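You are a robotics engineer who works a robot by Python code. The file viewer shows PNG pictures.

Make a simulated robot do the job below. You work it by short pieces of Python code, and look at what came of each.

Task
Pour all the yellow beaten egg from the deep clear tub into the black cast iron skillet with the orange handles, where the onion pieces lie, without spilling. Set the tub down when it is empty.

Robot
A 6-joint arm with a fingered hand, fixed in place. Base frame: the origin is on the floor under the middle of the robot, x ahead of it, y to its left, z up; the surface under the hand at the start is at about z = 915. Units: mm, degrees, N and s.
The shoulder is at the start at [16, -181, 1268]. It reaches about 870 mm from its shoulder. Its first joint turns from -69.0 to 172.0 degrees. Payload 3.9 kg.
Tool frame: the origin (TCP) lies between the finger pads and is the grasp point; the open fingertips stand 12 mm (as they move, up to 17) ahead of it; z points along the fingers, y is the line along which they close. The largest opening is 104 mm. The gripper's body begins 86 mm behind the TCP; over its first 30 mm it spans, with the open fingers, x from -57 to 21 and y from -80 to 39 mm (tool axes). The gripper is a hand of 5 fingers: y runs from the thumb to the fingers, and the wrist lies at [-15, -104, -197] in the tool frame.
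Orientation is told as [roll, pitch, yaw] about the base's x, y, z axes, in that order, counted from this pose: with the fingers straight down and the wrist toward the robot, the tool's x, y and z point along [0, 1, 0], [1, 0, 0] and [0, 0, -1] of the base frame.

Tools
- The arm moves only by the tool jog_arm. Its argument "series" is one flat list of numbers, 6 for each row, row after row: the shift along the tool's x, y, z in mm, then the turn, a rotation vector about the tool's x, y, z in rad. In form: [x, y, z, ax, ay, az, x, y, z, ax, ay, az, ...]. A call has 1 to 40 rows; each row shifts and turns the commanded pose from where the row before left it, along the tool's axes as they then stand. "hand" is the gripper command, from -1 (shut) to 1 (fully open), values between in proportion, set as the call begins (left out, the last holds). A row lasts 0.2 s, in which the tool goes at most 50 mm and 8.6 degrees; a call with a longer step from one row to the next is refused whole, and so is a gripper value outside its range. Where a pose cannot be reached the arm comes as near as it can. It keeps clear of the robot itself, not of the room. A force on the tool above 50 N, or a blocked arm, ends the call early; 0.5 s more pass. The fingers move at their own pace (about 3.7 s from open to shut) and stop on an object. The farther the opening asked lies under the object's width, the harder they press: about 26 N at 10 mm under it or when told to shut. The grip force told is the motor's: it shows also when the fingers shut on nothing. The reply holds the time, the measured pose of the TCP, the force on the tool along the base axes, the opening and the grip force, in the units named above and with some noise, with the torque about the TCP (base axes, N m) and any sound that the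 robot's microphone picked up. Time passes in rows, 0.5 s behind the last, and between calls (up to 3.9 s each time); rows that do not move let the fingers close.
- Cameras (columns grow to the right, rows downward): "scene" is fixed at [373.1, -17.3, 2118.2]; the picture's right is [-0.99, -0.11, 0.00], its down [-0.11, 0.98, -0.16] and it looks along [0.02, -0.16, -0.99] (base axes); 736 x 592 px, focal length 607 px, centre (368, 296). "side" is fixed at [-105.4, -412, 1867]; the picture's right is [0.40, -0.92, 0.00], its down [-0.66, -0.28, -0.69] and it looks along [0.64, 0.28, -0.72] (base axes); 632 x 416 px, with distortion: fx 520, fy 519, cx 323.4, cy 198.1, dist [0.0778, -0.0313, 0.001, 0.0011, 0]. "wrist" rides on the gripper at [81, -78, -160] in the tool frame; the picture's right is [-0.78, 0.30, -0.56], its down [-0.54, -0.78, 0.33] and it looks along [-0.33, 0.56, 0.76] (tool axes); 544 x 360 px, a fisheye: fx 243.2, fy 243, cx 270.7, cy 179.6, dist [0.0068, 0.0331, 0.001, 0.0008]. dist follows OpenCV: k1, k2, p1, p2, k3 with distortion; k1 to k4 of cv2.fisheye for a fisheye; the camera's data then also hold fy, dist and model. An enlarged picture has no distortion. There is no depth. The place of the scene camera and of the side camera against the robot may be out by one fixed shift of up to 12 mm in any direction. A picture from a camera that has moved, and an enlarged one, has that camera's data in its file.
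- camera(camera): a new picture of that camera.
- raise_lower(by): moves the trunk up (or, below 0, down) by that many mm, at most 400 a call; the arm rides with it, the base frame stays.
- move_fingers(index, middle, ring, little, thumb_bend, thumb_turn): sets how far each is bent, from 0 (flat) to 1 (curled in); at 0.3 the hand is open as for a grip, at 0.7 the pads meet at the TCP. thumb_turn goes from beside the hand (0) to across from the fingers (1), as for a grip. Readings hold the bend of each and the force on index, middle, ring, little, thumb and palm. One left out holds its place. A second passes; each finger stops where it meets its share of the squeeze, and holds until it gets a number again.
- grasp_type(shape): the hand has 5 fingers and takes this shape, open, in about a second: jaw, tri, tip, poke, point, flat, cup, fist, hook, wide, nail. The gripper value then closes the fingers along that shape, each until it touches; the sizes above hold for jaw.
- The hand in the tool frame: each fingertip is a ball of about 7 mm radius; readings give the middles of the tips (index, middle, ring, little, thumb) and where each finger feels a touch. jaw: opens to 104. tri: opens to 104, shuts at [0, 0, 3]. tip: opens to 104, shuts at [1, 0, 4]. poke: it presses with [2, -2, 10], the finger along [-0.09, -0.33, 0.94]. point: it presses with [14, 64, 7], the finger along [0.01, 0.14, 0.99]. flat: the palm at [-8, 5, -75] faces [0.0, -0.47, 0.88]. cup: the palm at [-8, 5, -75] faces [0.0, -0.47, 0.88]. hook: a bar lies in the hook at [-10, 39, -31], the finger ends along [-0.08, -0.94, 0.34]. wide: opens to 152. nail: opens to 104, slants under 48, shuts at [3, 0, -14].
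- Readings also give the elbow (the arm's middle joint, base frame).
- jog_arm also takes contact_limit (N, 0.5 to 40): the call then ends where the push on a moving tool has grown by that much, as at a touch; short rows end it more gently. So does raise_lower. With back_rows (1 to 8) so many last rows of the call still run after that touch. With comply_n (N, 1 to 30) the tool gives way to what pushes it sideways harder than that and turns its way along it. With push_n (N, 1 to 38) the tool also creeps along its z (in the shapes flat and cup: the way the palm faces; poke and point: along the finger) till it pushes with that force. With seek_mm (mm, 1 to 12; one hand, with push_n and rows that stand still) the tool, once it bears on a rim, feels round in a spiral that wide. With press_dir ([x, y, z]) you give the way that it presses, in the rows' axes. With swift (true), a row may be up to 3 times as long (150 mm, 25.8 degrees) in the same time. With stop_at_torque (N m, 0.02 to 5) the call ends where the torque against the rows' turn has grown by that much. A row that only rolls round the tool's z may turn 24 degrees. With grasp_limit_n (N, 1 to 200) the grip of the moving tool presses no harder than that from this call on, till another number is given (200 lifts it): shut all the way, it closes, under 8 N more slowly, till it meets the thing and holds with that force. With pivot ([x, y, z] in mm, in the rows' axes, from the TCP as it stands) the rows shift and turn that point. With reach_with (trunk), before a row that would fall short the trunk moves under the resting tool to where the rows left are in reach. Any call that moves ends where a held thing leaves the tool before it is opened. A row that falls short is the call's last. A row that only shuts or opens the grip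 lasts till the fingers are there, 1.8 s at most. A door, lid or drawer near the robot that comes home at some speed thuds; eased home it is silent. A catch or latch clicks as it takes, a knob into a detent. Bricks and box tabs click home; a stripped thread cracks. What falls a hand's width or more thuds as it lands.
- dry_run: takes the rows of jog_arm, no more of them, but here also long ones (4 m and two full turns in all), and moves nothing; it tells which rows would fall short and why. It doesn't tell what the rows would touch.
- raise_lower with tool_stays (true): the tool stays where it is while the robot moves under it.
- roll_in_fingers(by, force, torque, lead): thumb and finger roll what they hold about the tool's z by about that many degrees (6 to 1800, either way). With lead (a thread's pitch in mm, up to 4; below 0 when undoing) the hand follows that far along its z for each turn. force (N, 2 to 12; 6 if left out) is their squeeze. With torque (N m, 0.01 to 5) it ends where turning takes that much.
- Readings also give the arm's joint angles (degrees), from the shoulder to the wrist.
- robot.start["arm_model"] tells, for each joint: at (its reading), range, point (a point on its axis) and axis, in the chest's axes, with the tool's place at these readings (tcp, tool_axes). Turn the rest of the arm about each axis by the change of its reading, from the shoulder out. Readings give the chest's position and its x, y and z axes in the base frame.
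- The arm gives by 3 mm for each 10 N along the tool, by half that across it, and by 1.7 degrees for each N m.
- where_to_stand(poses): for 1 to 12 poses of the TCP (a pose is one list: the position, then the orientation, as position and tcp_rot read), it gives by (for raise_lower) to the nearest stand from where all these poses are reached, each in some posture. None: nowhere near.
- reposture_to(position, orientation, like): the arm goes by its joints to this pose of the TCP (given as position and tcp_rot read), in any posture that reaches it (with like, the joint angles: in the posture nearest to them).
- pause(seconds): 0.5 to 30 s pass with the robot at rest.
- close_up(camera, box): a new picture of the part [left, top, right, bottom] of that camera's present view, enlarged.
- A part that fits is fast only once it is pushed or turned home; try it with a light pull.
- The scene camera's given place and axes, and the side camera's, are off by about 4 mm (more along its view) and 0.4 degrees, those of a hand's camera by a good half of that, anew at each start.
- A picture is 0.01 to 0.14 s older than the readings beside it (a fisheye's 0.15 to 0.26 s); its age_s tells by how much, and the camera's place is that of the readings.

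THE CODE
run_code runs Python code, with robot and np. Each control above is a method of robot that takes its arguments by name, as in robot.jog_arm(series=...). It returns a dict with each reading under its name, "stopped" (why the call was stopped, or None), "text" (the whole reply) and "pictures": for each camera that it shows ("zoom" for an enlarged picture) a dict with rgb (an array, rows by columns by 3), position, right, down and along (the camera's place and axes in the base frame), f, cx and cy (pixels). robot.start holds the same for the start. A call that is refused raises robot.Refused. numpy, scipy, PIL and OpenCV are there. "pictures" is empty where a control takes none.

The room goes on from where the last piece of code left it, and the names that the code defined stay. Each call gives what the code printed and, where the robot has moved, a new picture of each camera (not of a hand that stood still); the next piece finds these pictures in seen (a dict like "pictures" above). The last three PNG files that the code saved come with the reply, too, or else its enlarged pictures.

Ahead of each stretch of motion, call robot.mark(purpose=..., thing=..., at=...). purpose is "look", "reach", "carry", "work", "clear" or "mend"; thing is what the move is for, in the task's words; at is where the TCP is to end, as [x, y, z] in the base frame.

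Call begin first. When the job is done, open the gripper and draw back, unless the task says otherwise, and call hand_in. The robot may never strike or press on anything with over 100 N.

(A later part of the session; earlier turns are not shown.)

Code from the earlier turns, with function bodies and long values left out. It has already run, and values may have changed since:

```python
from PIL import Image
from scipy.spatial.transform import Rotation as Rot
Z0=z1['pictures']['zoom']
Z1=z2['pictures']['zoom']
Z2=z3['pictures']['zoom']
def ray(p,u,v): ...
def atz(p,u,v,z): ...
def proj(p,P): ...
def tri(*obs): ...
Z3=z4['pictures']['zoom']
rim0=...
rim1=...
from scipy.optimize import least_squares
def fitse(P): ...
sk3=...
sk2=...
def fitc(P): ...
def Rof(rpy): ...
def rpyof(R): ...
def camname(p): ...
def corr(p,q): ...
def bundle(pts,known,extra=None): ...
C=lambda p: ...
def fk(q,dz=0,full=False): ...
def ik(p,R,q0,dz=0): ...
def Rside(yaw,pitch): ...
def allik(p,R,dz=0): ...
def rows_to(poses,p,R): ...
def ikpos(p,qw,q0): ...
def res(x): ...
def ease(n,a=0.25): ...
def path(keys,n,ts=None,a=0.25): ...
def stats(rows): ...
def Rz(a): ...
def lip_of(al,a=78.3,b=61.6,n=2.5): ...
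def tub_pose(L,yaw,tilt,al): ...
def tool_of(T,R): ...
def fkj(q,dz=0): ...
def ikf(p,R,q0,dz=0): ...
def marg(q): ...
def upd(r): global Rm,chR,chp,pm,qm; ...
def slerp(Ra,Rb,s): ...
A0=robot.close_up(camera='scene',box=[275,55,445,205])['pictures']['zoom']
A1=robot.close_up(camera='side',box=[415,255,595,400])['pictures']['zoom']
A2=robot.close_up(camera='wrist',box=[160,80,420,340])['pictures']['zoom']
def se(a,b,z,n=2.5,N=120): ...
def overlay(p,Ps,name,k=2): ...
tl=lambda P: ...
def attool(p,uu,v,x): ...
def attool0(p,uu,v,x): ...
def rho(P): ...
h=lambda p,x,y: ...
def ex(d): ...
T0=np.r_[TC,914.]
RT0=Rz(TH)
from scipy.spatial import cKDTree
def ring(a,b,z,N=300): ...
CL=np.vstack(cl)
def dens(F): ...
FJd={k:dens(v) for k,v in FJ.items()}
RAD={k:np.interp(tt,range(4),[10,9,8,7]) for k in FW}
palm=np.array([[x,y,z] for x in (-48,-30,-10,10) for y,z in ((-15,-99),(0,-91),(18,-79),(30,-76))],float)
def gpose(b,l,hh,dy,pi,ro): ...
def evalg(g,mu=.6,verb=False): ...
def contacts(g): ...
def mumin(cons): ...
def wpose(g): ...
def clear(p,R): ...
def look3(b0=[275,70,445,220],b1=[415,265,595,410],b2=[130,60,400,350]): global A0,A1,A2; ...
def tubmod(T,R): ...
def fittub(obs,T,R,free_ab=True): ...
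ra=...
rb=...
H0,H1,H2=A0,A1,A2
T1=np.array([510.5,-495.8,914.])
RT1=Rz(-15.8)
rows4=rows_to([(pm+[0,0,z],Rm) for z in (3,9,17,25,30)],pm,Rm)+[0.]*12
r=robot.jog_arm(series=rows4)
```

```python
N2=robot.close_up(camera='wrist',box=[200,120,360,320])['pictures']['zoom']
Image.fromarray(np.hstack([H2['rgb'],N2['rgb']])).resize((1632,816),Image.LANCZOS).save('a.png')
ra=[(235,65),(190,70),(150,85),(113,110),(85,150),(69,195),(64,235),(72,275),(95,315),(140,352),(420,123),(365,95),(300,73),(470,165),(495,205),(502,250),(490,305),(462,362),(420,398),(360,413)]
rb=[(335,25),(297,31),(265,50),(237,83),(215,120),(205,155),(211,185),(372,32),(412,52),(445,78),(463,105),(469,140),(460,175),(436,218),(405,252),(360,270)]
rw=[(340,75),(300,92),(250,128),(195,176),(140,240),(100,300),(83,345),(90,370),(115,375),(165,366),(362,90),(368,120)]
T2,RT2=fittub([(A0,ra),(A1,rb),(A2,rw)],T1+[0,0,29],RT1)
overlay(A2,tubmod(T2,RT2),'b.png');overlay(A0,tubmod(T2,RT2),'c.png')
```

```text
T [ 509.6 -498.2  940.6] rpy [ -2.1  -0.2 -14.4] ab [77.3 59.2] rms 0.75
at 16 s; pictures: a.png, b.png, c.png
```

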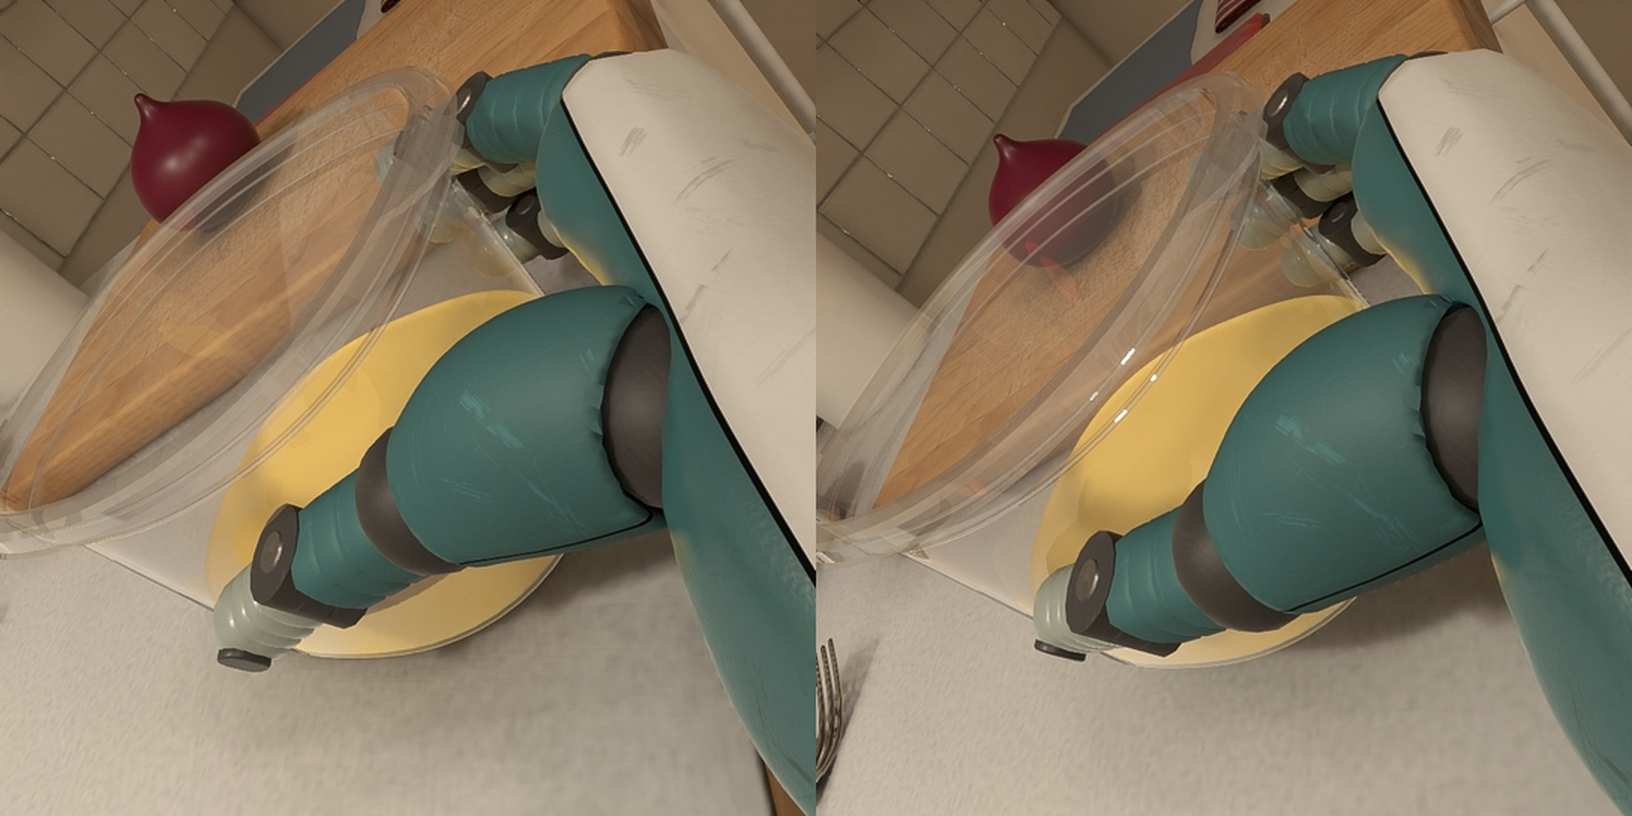

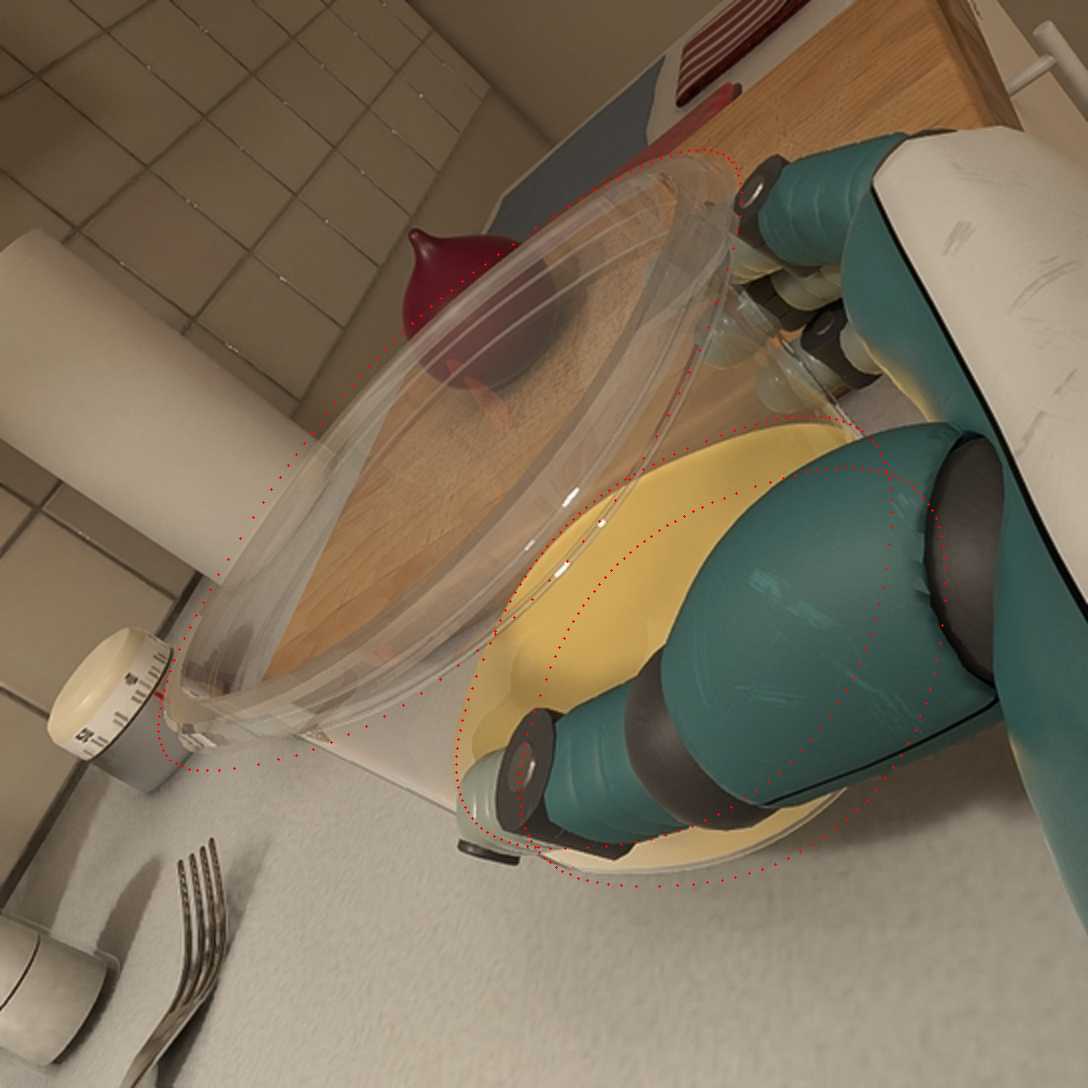

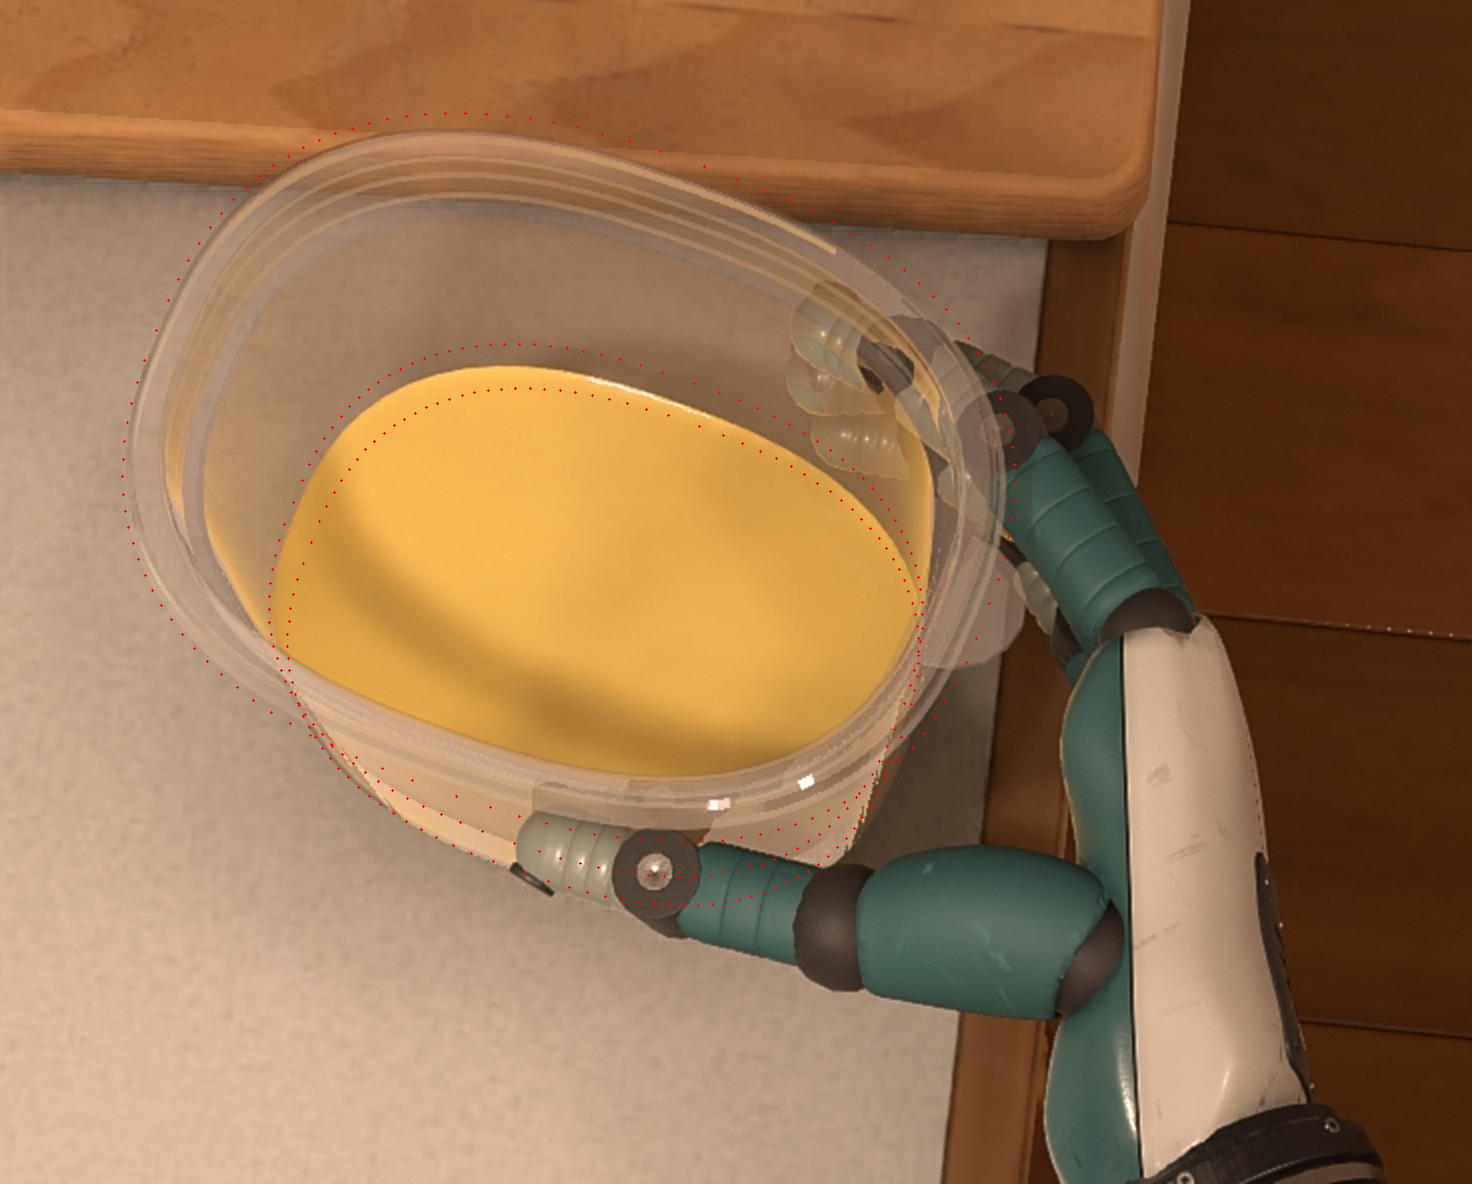

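```python
T2=np.array([510.,-496,942.]);RT2=Rot.from_euler('xyz',[0,1,-15],degrees=True).as_matrix()
Gp=RT2.T@(pm-T2);GR=RT2.T@Rm
def tool_of(T,R):return T+R@Gp,R@GR
def tub_of(p,R):Rt=R@GR.T;return p-Rt@Gp,Rt
def lip_of(al,a=77.5,b=59.5,n=2.5):
    k=(np.tan(np.radians(al))*b/a)**(1/(n-1));x=(1/(1+k**n))**(1/n);return np.array([a*x,b*k*x,82.5])
gx=np.stack(np.meshgrid(np.arange(-72,72,1.5),np.arange(-57,57,1.5),np.arange(2,82.5,1.5)),-1).reshape(-1,3)
aa=np.where(gx[:,2]<71,58.3+.11*gx[:,2],70);bb=np.where(gx[:,2]<71,44.5+.085*gx[:,2],54)
V=gx[(abs(gx[:,0])/aa)**2.5+(abs(gx[:,1])/bb)**2.5<1];print('egg ml',(V[:,2]<19.5).sum()*1.5**3/1e3)
AL=50
for t in range(50,95,5):
    g=np.array([np.sin(np.radians(t))*np.cos(np.radians(AL)),np.sin(np.radians(t))*np.sin(np.radians(AL)),-np.cos(np.radians(t))])
    lv=min((ring(70,54,82.5)@g).max(),(ring(66.1,50.5,71)@g).max());print(t,round((V@g>lv).sum()*1.5**3/1e3),end='; ')
print()
for z in (965,968):print(fitc(np.array([atz(C(Z3),*a,z) for a in sk3])),fitc(np.array([atz(C(Z2),*a,z) for a in sk2])))
SK=np.array([598,-84.5])
an=np.linspace(0,2*np.pi,200);OB=[np.stack([SK[0]+155*np.cos(an),SK[1]+155*np.sin(an),an*0+969],1)]
OB.append(np.array([atz(C(Z3),*a,978) for a in [(249,82),(200,52),(150,60),(100,90),(60,135),(46,190),(60,235),(110,140),(170,90)]]))
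OB.append(np.linspace([485,20,985],[361,112,995],20));OB=cKDTree(np.vstack(OB))
HP=np.vstack(list(FJd.values())+[palm]);HR=np.r_[np.concatenate([RAD[k] for k in FJd]),np.full(len(palm),12)]
HP=np.vstack([HP,[[-15,-55,-135],[-15,-104,-197],[81,-78,-160]]]);HR=np.r_[HR,38,50,25]
def check(pp,q=None,every=1):
    q=qm if q is None else q
    for i,(p,R) in enumerate(pp):
        q,e=ikf(p,R,q);T,Rt=tub_of(p,R);X=CL[::7]@Rt.T+T;_,_,P,A=fkj(q);Hh=HP@R.T+p
        if i%every==0 or i==len(pp)-1:print(i,q,round(e,1),'lip',T+Rt@lip_of(AL),'tilt',np.degrees(np.arccos(min(1,Rt[2,2]))).round(),'tubcl',OB.query(X)[0].min().round(),'low',X[:,2].min().round(),'handcl',(OB.query(Hh)[0]-HR).min().round(),'fore z',(P[4]-57*A[4])[2].round(),(P[4]+57*A[4])[2].round())
def pose_t(t):
    L=[np.interp(t,[0,30,55,90,120],[622,618,613,610,606]),np.interp(t,[0,30,55,90,120],[-165,-125,-108,-104,-98]),np.interp(t,[0,30,55,70,90,120],[1082,1062,1030,1013,1000,1000])]
    return tool_of(*tub_pose(L,np.interp(t,[0,30,55,90,120],[52,62,68,73,80]),t,AL))
keys=[(pm,Rm),tool_of(np.array([522,-478,990.]),Rz(-10)),tool_of(np.array([585,-365,1005.]),Rz(20)),tool_of(*tub_pose([625,-180,1082],50,6,AL)),pose_t(30),pose_t(48)]
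pp=path(keys,26,a=.25);rows5=rows_to(pp,pm,Rm);print(stats(rows5));check(pp,every=2)
pq=[pose_t(t) for t in range(55,121,10)];check(pq,[30,15,120,33,-52,20])
print(robot.dry_run(series=rows_to(pp+pq,pm,Rm))['text'])
```

```text
egg ml 164.106
50 154; 55 111; 60 76; 65 48; 70 27; 75 13; 80 5; 85 1; 90 1; 
(array([598.7, -84.1, 154.6]), np.float64(1.0544601688835527)) (array([600.5, -83.3, 154.4]), np.float64(1.467440467858523))
(array([598.1, -83.9, 154.2]), np.float64(1.0517069968299442)) (array([598.2, -84.4, 153.9]), np.float64(1.462540488716517))
(26, np.float64(21.4), np.float64(6.5))
0 [  3.9  28.2 110.2 -52.3 -68.7 153.8] 0.0 lip [ 581.5 -468.5 1026.7] tilt 1.0 tubcl 210.0 low 944.0 handcl 145.0 fore z 936.0 1044.0
2 [  5.3  29.3 113.2 -49.3 -69.1 150.3] 0.0 lip [ 584.7 -458.3 1050.9] tilt 0.0 tubcl 209.0 low 968.0 handcl 150.0 fore z 959.0 1065.0
4 [  7.8  29.9 117.  -44.7 -68.  144.7] 0.0 lip [ 592.8 -434.8 1082.8] tilt 0.0 tubcl 193.0 low 1000.0 handcl 158.0 fore z 991.0 1091.0
6 [  9.2  28.9 119.2 -39.3 -62.5 139.4] 0.0 lip [ 606.5 -393.3 1096.3] tilt 0.0 tubcl 161.0 low 1013.0 handcl 159.0 fore z 1006.0 1101.0
8 [  9.5  27.4 119.7 -32.3 -54.1 133.8] 0.0 lip [ 619.8 -342.8 1093.2] tilt 0.0 tubcl 118.0 low 1010.0 handcl 127.0 fore z 1007.0 1095.0
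10 [ 10.1  26.4 119.4 -21.8 -45.8 125.8] 0.0 lip [ 628.2 -291.8 1086.2] tilt 0.0 tubcl 73.0 low 1004.0 handcl 97.0 fore z 1007.0 1085.0
12 [ 11.8  26.3 119.3  -7.1 -40.2 114.2] 0.0 lip [ 630.  -245.6 1083.6] tilt 0.0 tubcl 40.0 low 1001.0 handcl 77.0 fore z 1015.0 1074.0
14 [ 14.5  26.7 119.    9.2 -37.9  99.4] 0.0 lip [ 627.7 -205.1 1083.2] tilt 2.0 tubcl 27.0 low 1001.0 handcl 70.0 fore z 1029.0 1066.0
16 [ 18.2  26.7 118.4  23.4 -38.5  82.4] 0.0 lip [ 623.9 -170.2 1080.8] tilt 8.0 tubcl 30.0 low 1002.0 handcl 71.0 fore z 1048.0 1064.0
18 [ 22.4  25.9 117.7  33.2 -41.2  64.5] 0.0 lip [ 620.6 -142.3 1073.4] tilt 19.0 tubcl 41.0 low 1001.0 handcl 74.0 fore z 1069.0 1070.0
20 [ 25.7  24.6 117.4  38.8 -44.1  47.8] 0.0 lip [ 617.8 -124.  1060.9] tilt 31.0 tubcl 48.0 low 999.0 handcl 77.0 fore z 1087.0 1079.0
22 [ 27.4  23.7 117.6  41.8 -45.7  35.1] 0.0 lip [ 615.6 -115.7 1047.8] tilt 41.0 tubcl 50.0 low 997.0 handcl 75.0 fore z 1096.0 1084.0
24 [ 28.1  23.3 117.8  43.5 -46.6  28.2] 0.0 lip [ 614.5 -113.  1040. ] tilt 47.0 tubcl 50.0 low 996.0 handcl 74.0 fore z 1101.0 1086.0
25 [ 28.2  23.2 117.8  43.7 -46.8  27.3] 0.0 lip [ 614.4 -112.8 1039. ] tilt 48.0 tubcl 50.0 low 996.0 handcl 74.0 fore z 1101.0 1087.0
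0 [ 28.9  22.1 118.3  45.2 -48.1  19. ] 0.0 lip [ 613. -108. 1030.] tilt 55.0 tubcl 49.0 low 996.0 handcl 74.0 fore z 1106.0 1089.0
1 [ 29.3  20.8 119.6  45.9 -49.8   8.3] 0.0 lip [ 612.1 -106.9 1018.7] tilt 65.0 tubcl 47.0 low 999.0 handcl 73.0 fore z 1111.0 1093.0
2 [ 29.6  18.9 121.3  46.2 -51.9  -2.2] 0.0 lip [ 611.3 -105.7 1009.7] tilt 75.0 tubcl 50.0 low 1004.0 handcl 74.0 fore z 1116.0 1096.0
3 [ 29.6  16.6 123.3  46.2 -54.3 -12.8] 0.0 lip [ 610.4 -104.6 1003.3] tilt 85.0 tubcl 56.0 low 1001.0 handcl 78.0 fore z 1121.0 1100.0
4 [ 29.6  14.4 125.4  46.7 -57.  -23.5] 0.0 lip [ 609.3 -103.  1000. ] tilt 95.0 tubcl 67.0 low 999.0 handcl 83.0 fore z 1125.0 1103.0
5 [ 29.6  12.3 127.5  47.9 -59.8 -34.3] 0.0 lip [ 608. -101. 1000.] tilt 105.0 tubcl 83.0 low 999.0 handcl 91.0 fore z 1130.0 1106.0
6 [ 28.9  10.3 129.7  49.2 -62.3 -45.3] 0.0 lip [ 606.7  -99.  1000. ] tilt 115.0 tubcl 99.0 low 999.0 handcl 97.0 fore z 1131.0 1105.0
every row is in reach
fingertips at the last pose, as now bent (base frame): [[577.0, -78.0, 1130.0], [587.0, -91.0, 1136.0], [592.0, -104.0, 1143.0], [583.0, -116.0, 1166.0], [565.0, -153.0, 1056.0]]
at 16 s; pictures: scene, wrist, side
```

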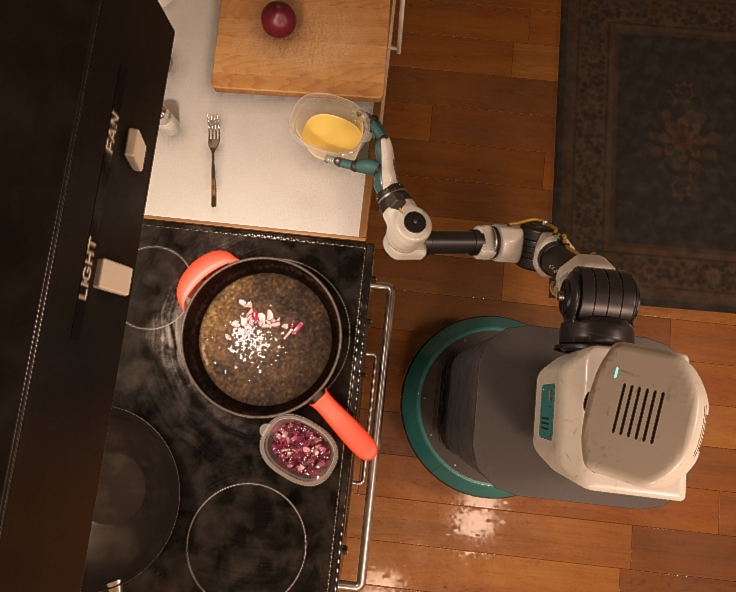

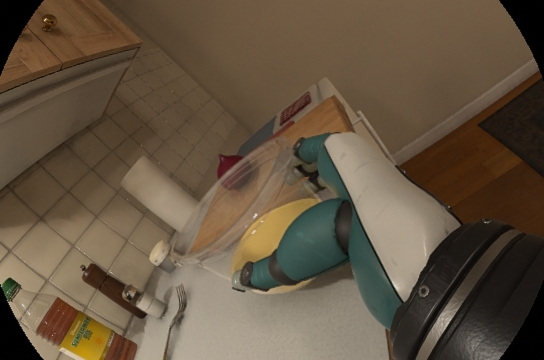

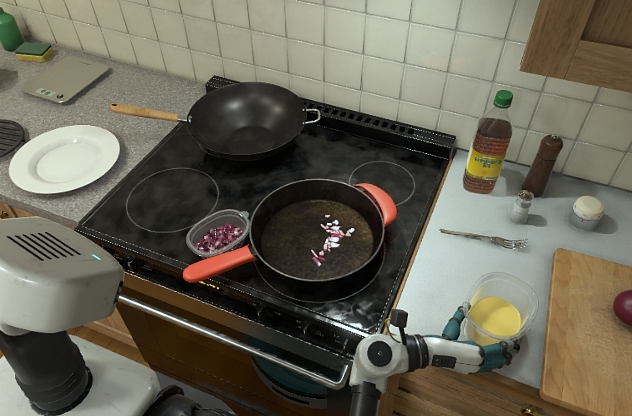

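```python
from scipy.interpolate import PchipInterpolator as PI
tk=[0,30,55,70,90,120]
fL=PI(tk,[[622,-165,1082,52],[618,-122,1055,62],[613,-108,1014,68],[612,-106,997,70],[610,-104,986,73],[606,-98,986,80]])
def pose_t(t):
    v=fL(t);return tool_of(*tub_pose(v[:3],v[3],t,AL))
keys=[(pm,Rm),tool_of(np.array([522,-478,990.]),Rz(-10)),tool_of(np.array([585,-365,1008.]),Rz(20)),tool_of(*tub_pose([625,-180,1086],50,6,AL)),pose_t(32)]
pp=path(keys,23,a=.28);rows5=rows_to(pp,pm,Rm);print(stats(rows5));check(pp,every=4)
robot.mark(purpose='carry',thing='deep clear tub',at=[float(x) for x in pp[-1][0]])
r=robot.jog_arm(series=rows5);print(r['text']);upd(r);print(pp[-1][0],rpyof(pp[-1][1]))
look3([170,210,400,420],[235,140,445,320],[200,120,360,320])
```

```text
(23, np.float64(21.8), np.float64(6.0))
0 [  3.9  28.3 110.2 -52.3 -68.7 153.8] 0.0 lip [ 581.5 -468.4 1026.8] tilt 1.0 tubcl 210.0 low 944.0 handcl 145.0 fore z 936.0 1045.0
4 [  7.9  29.9 117.1 -44.5 -67.9 144.5] 0.0 lip [ 593.3 -433.3 1083.9] tilt 0.0 tubcl 192.0 low 1001.0 handcl 158.0 fore z 992.0 1092.0
8 [  9.7  27.3 119.9 -31.4 -53.6 133. ] 0.0 lip [ 620.7 -338.3 1094.4] tilt 0.0 tubcl 114.0 low 1012.0 handcl 125.0 fore z 1008.0 1096.0
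12 [ 12.7  26.8 119.8  -3.7 -40.8 112. ] 0.0 lip [ 629.9 -239.4 1089.1] tilt 0.0 tubcl 41.0 low 1006.0 handcl 81.0 fore z 1023.0 1079.0
16 [ 19.   26.5 118.5  24.8 -39.   79.3] 0.0 lip [ 623.2 -164.8 1081.4] tilt 10.0 tubcl 34.0 low 1003.0 handcl 73.0 fore z 1053.0 1066.0
20 [ 24.4  24.1 117.5  37.2 -42.8  49.7] 0.0 lip [ 618.4 -125.1 1056.3] tilt 29.0 tubcl 42.0 low 992.0 handcl 71.0 fore z 1077.0 1070.0
22 [ 25.2  23.8 117.2  39.  -43.7  45.6] 0.0 lip [ 617.7 -120.4 1052.5] tilt 32.0 tubcl 43.0 low 991.0 handcl 71.0 fore z 1082.0 1071.0
clock: 21.0
position: [611.1, -219.6, 1069.9]
tcp_rot: [64.5, -31.1, -26.4]
contact_force: [0.5, -0.8, -2.4]
moment: [-0.05, 0.02, -0.03]
finger_gap: 99.1
grip_force: 17.7
shape: wide
bend: [0.32, 0.33, 0.35, 0.28, 0.34, 0.98]
finger forces: [4.3, 6.1, 0.3, 0.1, 12.0, 0.0]
fingertips: [[5.4, 57.8, 1.5], [-10.5, 55.5, 3.5], [-28.0, 52.0, -0.8], [-42.7, 59.2, -21.0], [0.0, -46.9, 5.1]]
touch: [[6.3, 53.9, 4.8], [-10.9, 51.4, 5.5], -, -, [-0.2, -41.9, 4.3]]
joint angles: [24.9, 24.1, 0.0, 118.2, 38.5, -43.7, 46.3]
elbow: [164.5, -315.5, 890.1]
joints allow a turn about the tool's z of: [90.0, -30.0]
trunk travel left (down, up): [-271.0, 186.0]
chest position: [-2.5, -3.6, 1166.9]
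chest axes: [[0.9956, 0.0003, -0.0935], [0.0, 1.0, 0.0029], [0.0935, -0.0029, 0.9956]]
[ 611.2 -220.1 1069. ] [ 64.5 -30.9 -26.4]
at 22 s; pictures: scene, wrist, side, a.png, b.png, c.png
```

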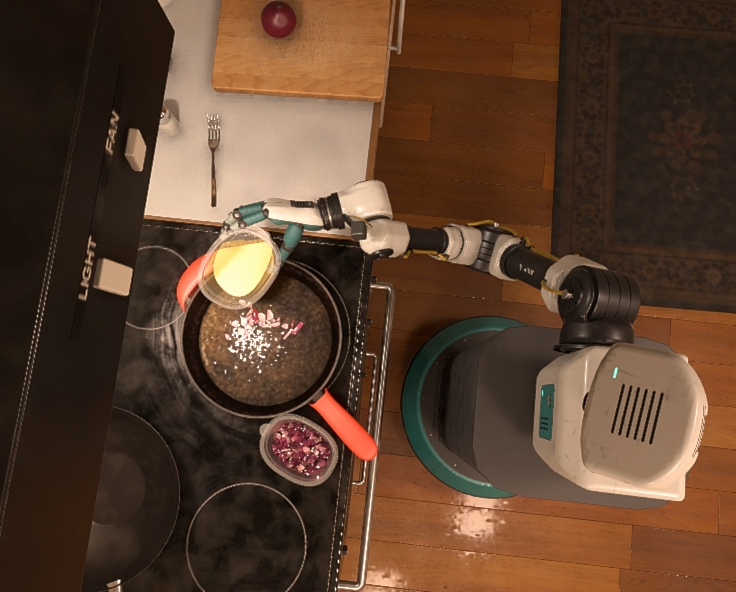

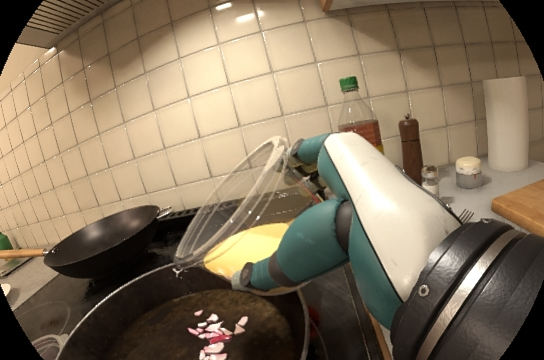

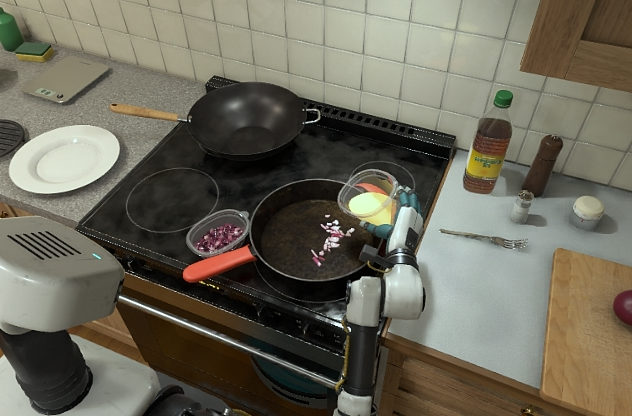

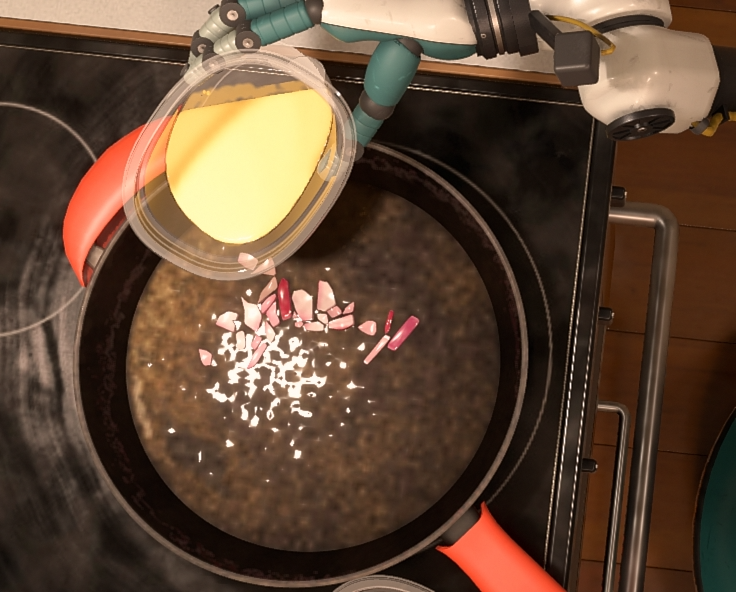

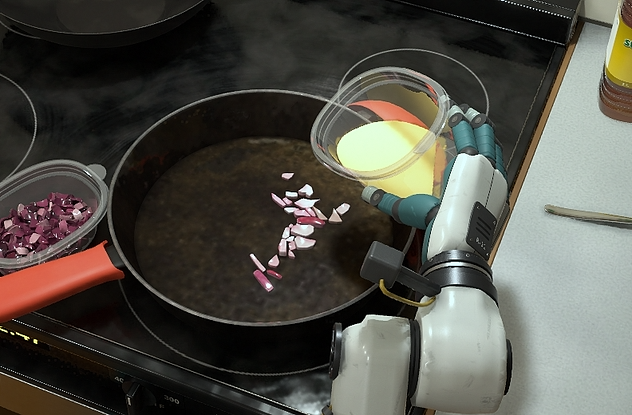

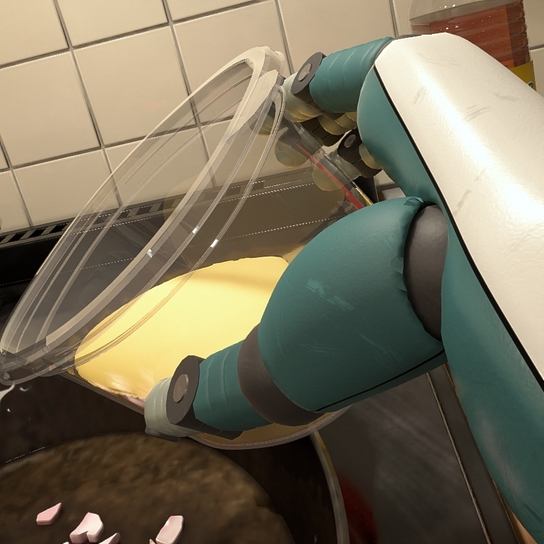

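```python
ra=[(122,195),(126,165),(140,130),(165,92),(200,63),(250,46),(330,78),(349,110),(356,145),(348,180),(325,220),(295,254),(262,275),(230,280),(190,272),(155,255),(131,228)]
rb=[(390,67),(360,74),(335,95),(318,120),(311,142),(316,160),(340,175),(370,181),(400,171),(425,150),(443,125),(450,103),(441,84),(418,72)]
rw=[(262,47),(235,56),(180,105),(120,168),(60,245),(20,305),(0,345),(10,385),(50,376),(283,62)]
Te,Re=tub_of(pm,Rm);print(Te,Rot.from_matrix(Re).as_euler('xyz',degrees=True))
T3,RT3=fittub([(A0,ra),(A1,rb),(A2,rw)],Te,Re)
print('slip',np.degrees(Rot.from_matrix(Re.T@RT3).as_rotvec()),'lip',T3+RT3@lip_of(AL),'tilt',np.degrees(np.arccos(RT3[2,2])),'al',np.degrees(np.arctan2(-RT3[2,1],-RT3[2,0])))
X=CL@RT3.T+T3;print(OB.query(X)[0].min(),X[:,2].min())
```

```text
[ 641.2 -224.1 1021.9] [-25.8  19.9  57.9]
T [ 639.2 -232.  1023.9] rpy [-26.8  24.3  56.7] ab [78.6 61. ] rms 1.07
slip [-0.5  4.4  1. ] lip [ 617.9 -125.6 1048.2] tilt 35.54447438973256 al 44.95838824307401
40.033427990456225 990.7647246932254
at 22 s; pictures: none, as the robot has not moved
```

```python
Gp=RT3.T@(pm-T3);GR=RT3.T@Rm
tp=PI([0,1,4,14,23,32,34],[35.5,37.5,47,62,82,114,118])(np.arange(1,35))
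p0,R0_=pose_t(35.5);dp=pm-p0;dw=Rot.from_matrix(Rm@R0_.T).as_rotvec();print(dp,np.degrees(dw))
pp=[]
for i,t in enumerate(tp):
    p,R=pose_t(t);w=max(0,1-(i+1)/8);pp.append((p+w*dp,Rot.from_rotvec(w*dw).as_matrix()@R))
rows6=rows_to(pp,pm,Rm)+[0.]*6*5;print(stats(rows6));check(pp,every=4)
d=robot.dry_run(series=rows6);print(d['text'])
if d['text'].startswith('every row'):
    robot.mark(purpose='work',thing='yellow beaten egg into the skillet',at=[float(x) for x in pp[-1][0]])
    r=robot.jog_arm(series=rows6);print(r['text']);upd(r)
    look3([170,230,400,430],[235,140,445,320],[130,110,370,360])
```

```text
[-1.1 -7.2  3. ] [-1.1  2.7 -1.9]
(39, np.float64(6.4), np.float64(4.1))
0 [ 25.   23.7 117.6  40.  -43.2  42.8] 0.0 lip [ 617.2 -123.2 1044.8] tilt 37.0 tubcl 41.0 low 989.0 handcl 71.0 fore z 1082.0 1070.0
4 [ 25.5  23.3 117.   47.2 -42.3  25.8] 0.0 lip [ 613.8 -112.9 1023.7] tilt 49.0 tubcl 40.0 low 982.0 handcl 64.0 fore z 1082.0 1059.0
8 [ 25.5  23.  116.9  50.8 -41.8  16.9] 0.0 lip [ 613. -108. 1014.] tilt 55.0 tubcl 41.0 low 980.0 handcl 62.0 fore z 1081.0 1053.0
12 [ 25.8  22.6 117.4  51.8 -42.7  10.9] 0.0 lip [ 612.6 -107.1 1007.1] tilt 60.0 tubcl 41.0 low 981.0 handcl 61.0 fore z 1084.0 1055.0
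16 [ 26.1  21.8 118.4  52.4 -44.3   3.1] 0.0 lip [ 612.2 -106.2  998.9] tilt 68.0 tubcl 42.0 low 983.0 handcl 61.0 fore z 1088.0 1058.0
20 [ 26.5  20.5 119.9  52.9 -46.6  -6.1] 0.0 lip [ 611.4 -105.3  991.8] tilt 77.0 tubcl 43.0 low 989.0 handcl 63.0 fore z 1094.0 1064.0
24 [ 26.8  18.6 122.2  53.3 -50.1 -17.9] 0.0 lip [ 610.2 -104.2  986.1] tilt 89.0 tubcl 50.0 low 984.0 handcl 67.0 fore z 1102.0 1072.0
28 [ 27.4  15.7 125.5  54.2 -55.5 -33.8] 0.0 lip [ 608.2 -101.6  986. ] tilt 104.0 tubcl 71.0 low 985.0 handcl 78.0 fore z 1113.0 1083.0
32 [ 27.   13.8 127.8  55.8 -59.2 -46.3] 0.0 lip [606.6 -99.  986. ] tilt 116.0 tubcl 90.0 low 985.0 handcl 86.0 fore z 1117.0 1085.0
33 [ 26.9  13.5 128.2  56.2 -59.7 -48.3] 0.0 lip [606.3 -98.5 986. ] tilt 118.0 tubcl 93.0 low 985.0 handcl 87.0 fore z 1117.0 1085.0
every row is in reach
fingertips at the last pose, as now bent (base frame): [[574.0, -75.0, 1110.0], [585.0, -86.0, 1116.0], [591.0, -100.0, 1125.0], [583.0, -112.0, 1147.0], [566.0, -150.0, 1038.0]]
clock: 29.8
position: [568.6, -119.4, 1074.0]
tcp_rot: [-47.8, -45.0, 79.3]
contact_force: [-0.4, -0.5, 0.3]
mean force: [-0.22, -0.01, -0.12]
moment: [-0.03, 0.0, 0.0]
finger_gap: 99.2
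grip_force: 18.4
shape: wide
bend: [0.31, 0.32, 0.35, 0.28, 0.34, 0.98]
finger forces: [3.8, 6.6, 0.2, 0.1, 10.8, 0.0]
fingertips: [[5.6, 59.2, 1.4], [-11.2, 55.6, 5.1], [-27.3, 52.7, -0.2], [-42.7, 59.2, -21.0], [0.0, -46.9, 5.1]]
touch: [[6.7, 54.0, 4.5], [-10.2, 50.8, 5.9], -, -, [-0.1, -40.8, 5.0]]
joint angles: [27.1, 13.8, 0.0, 128.4, 56.2, -59.5, -47.6]
elbow: [185.0, -259.3, 876.7]
joints allow a turn about the tool's z of: [40.0, -80.0]
trunk travel left (down, up): [-271.0, 186.0]
chest position: [-3.9, -3.2, 1165.3]
chest axes: [[0.9956, 0.0002, -0.0933], [0.0, 1.0, 0.0023], [0.0933, -0.0023, 0.9956]]
at 30 s; pictures: scene, wrist, side, a.png, b.png, c.png
```

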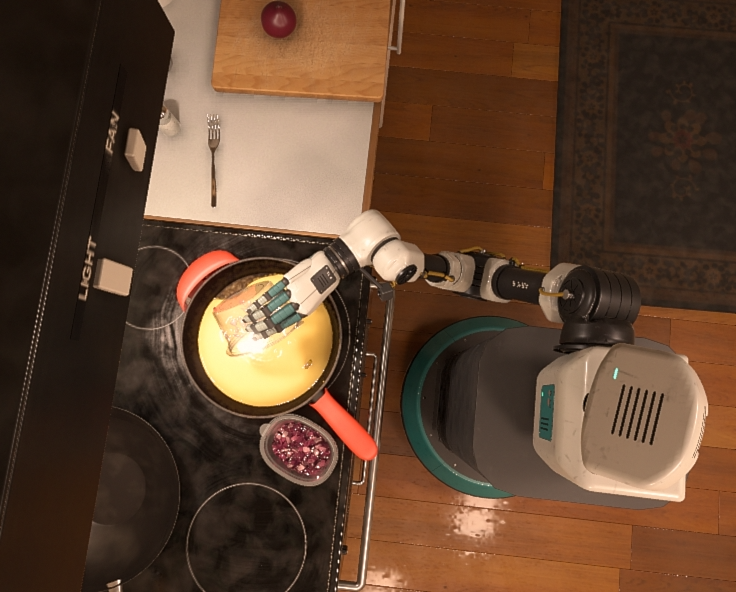

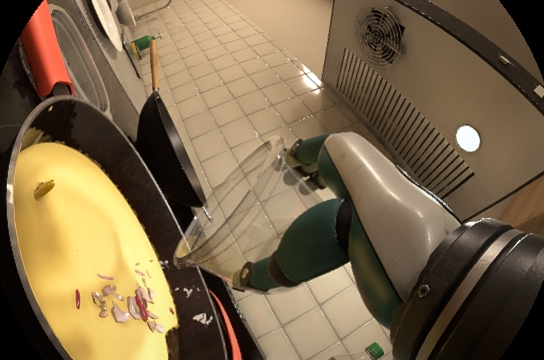

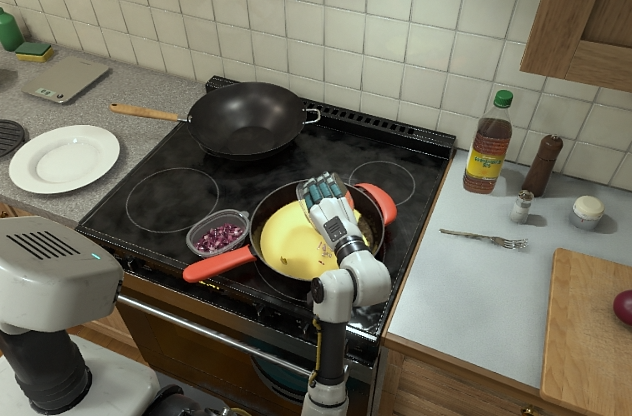

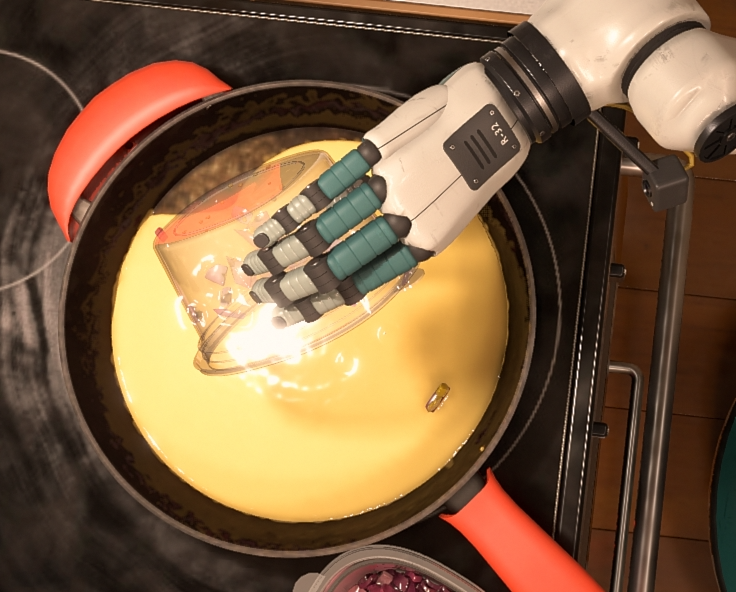

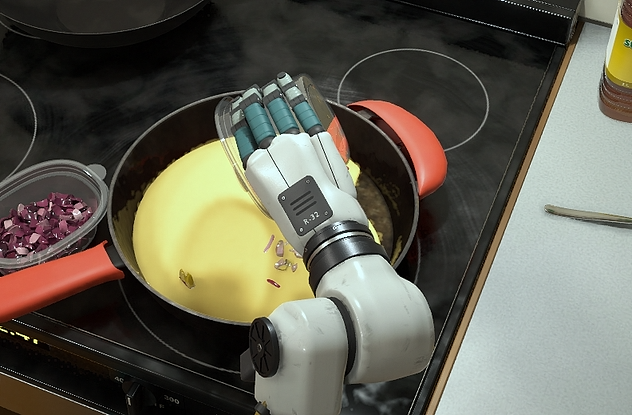

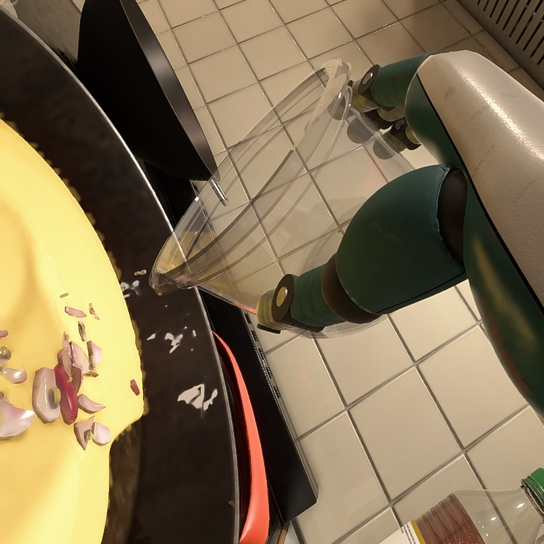

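```python
E0=robot.close_up(camera='wrist',box=[150,205,260,305])['pictures']['zoom']
r=robot.pause(seconds=2);print(r['text']);upd(r)
E1=robot.close_up(camera='wrist',box=[150,205,260,305])['pictures']['zoom']
Image.fromarray(np.hstack([E0['rgb'],E1['rgb']])).resize((1632,816),Image.LANCZOS).save('a.png')
```

```text
clock: 36.7
position: [568.6, -119.4, 1074.0]
tcp_rot: [-47.8, -45.0, 79.3]
contact_force: [0.2, -0.5, -0.2]
mean force: [0.07, 0.04, -0.21]
moment: [-0.02, -0.04, -0.03]
finger_gap: 100.4
grip_force: 18.2
shape: wide
bend: [0.32, 0.32, 0.35, 0.28, 0.34, 0.98]
finger forces: [3.5, 6.7, 0.1, 0.0, 10.7, 0.1]
fingertips: [[5.6, 59.2, 1.4], [-11.2, 55.6, 5.1], [-27.3, 52.7, -0.2], [-42.7, 59.2, -21.0], [0.8, -46.8, 3.9]]
touch: [[7.5, 54.3, 3.1], [-9.6, 50.9, 5.8], -, -, [1.0, -40.5, 5.3]]
joint angles: [27.1, 13.8, 0.0, 128.4, 56.2, -59.5, -47.6]
elbow: [185.0, -259.3, 876.7]
trunk travel left (down, up): [-271.0, 186.0]
chest position: [-3.9, -3.2, 1165.3]
chest axes: [[0.9956, 0.0002, -0.0933], [0.0, 1.0, 0.0023], [0.0933, -0.0023, 0.9956]]
at 37 s; pictures: scene, wrist, side, a.png
```

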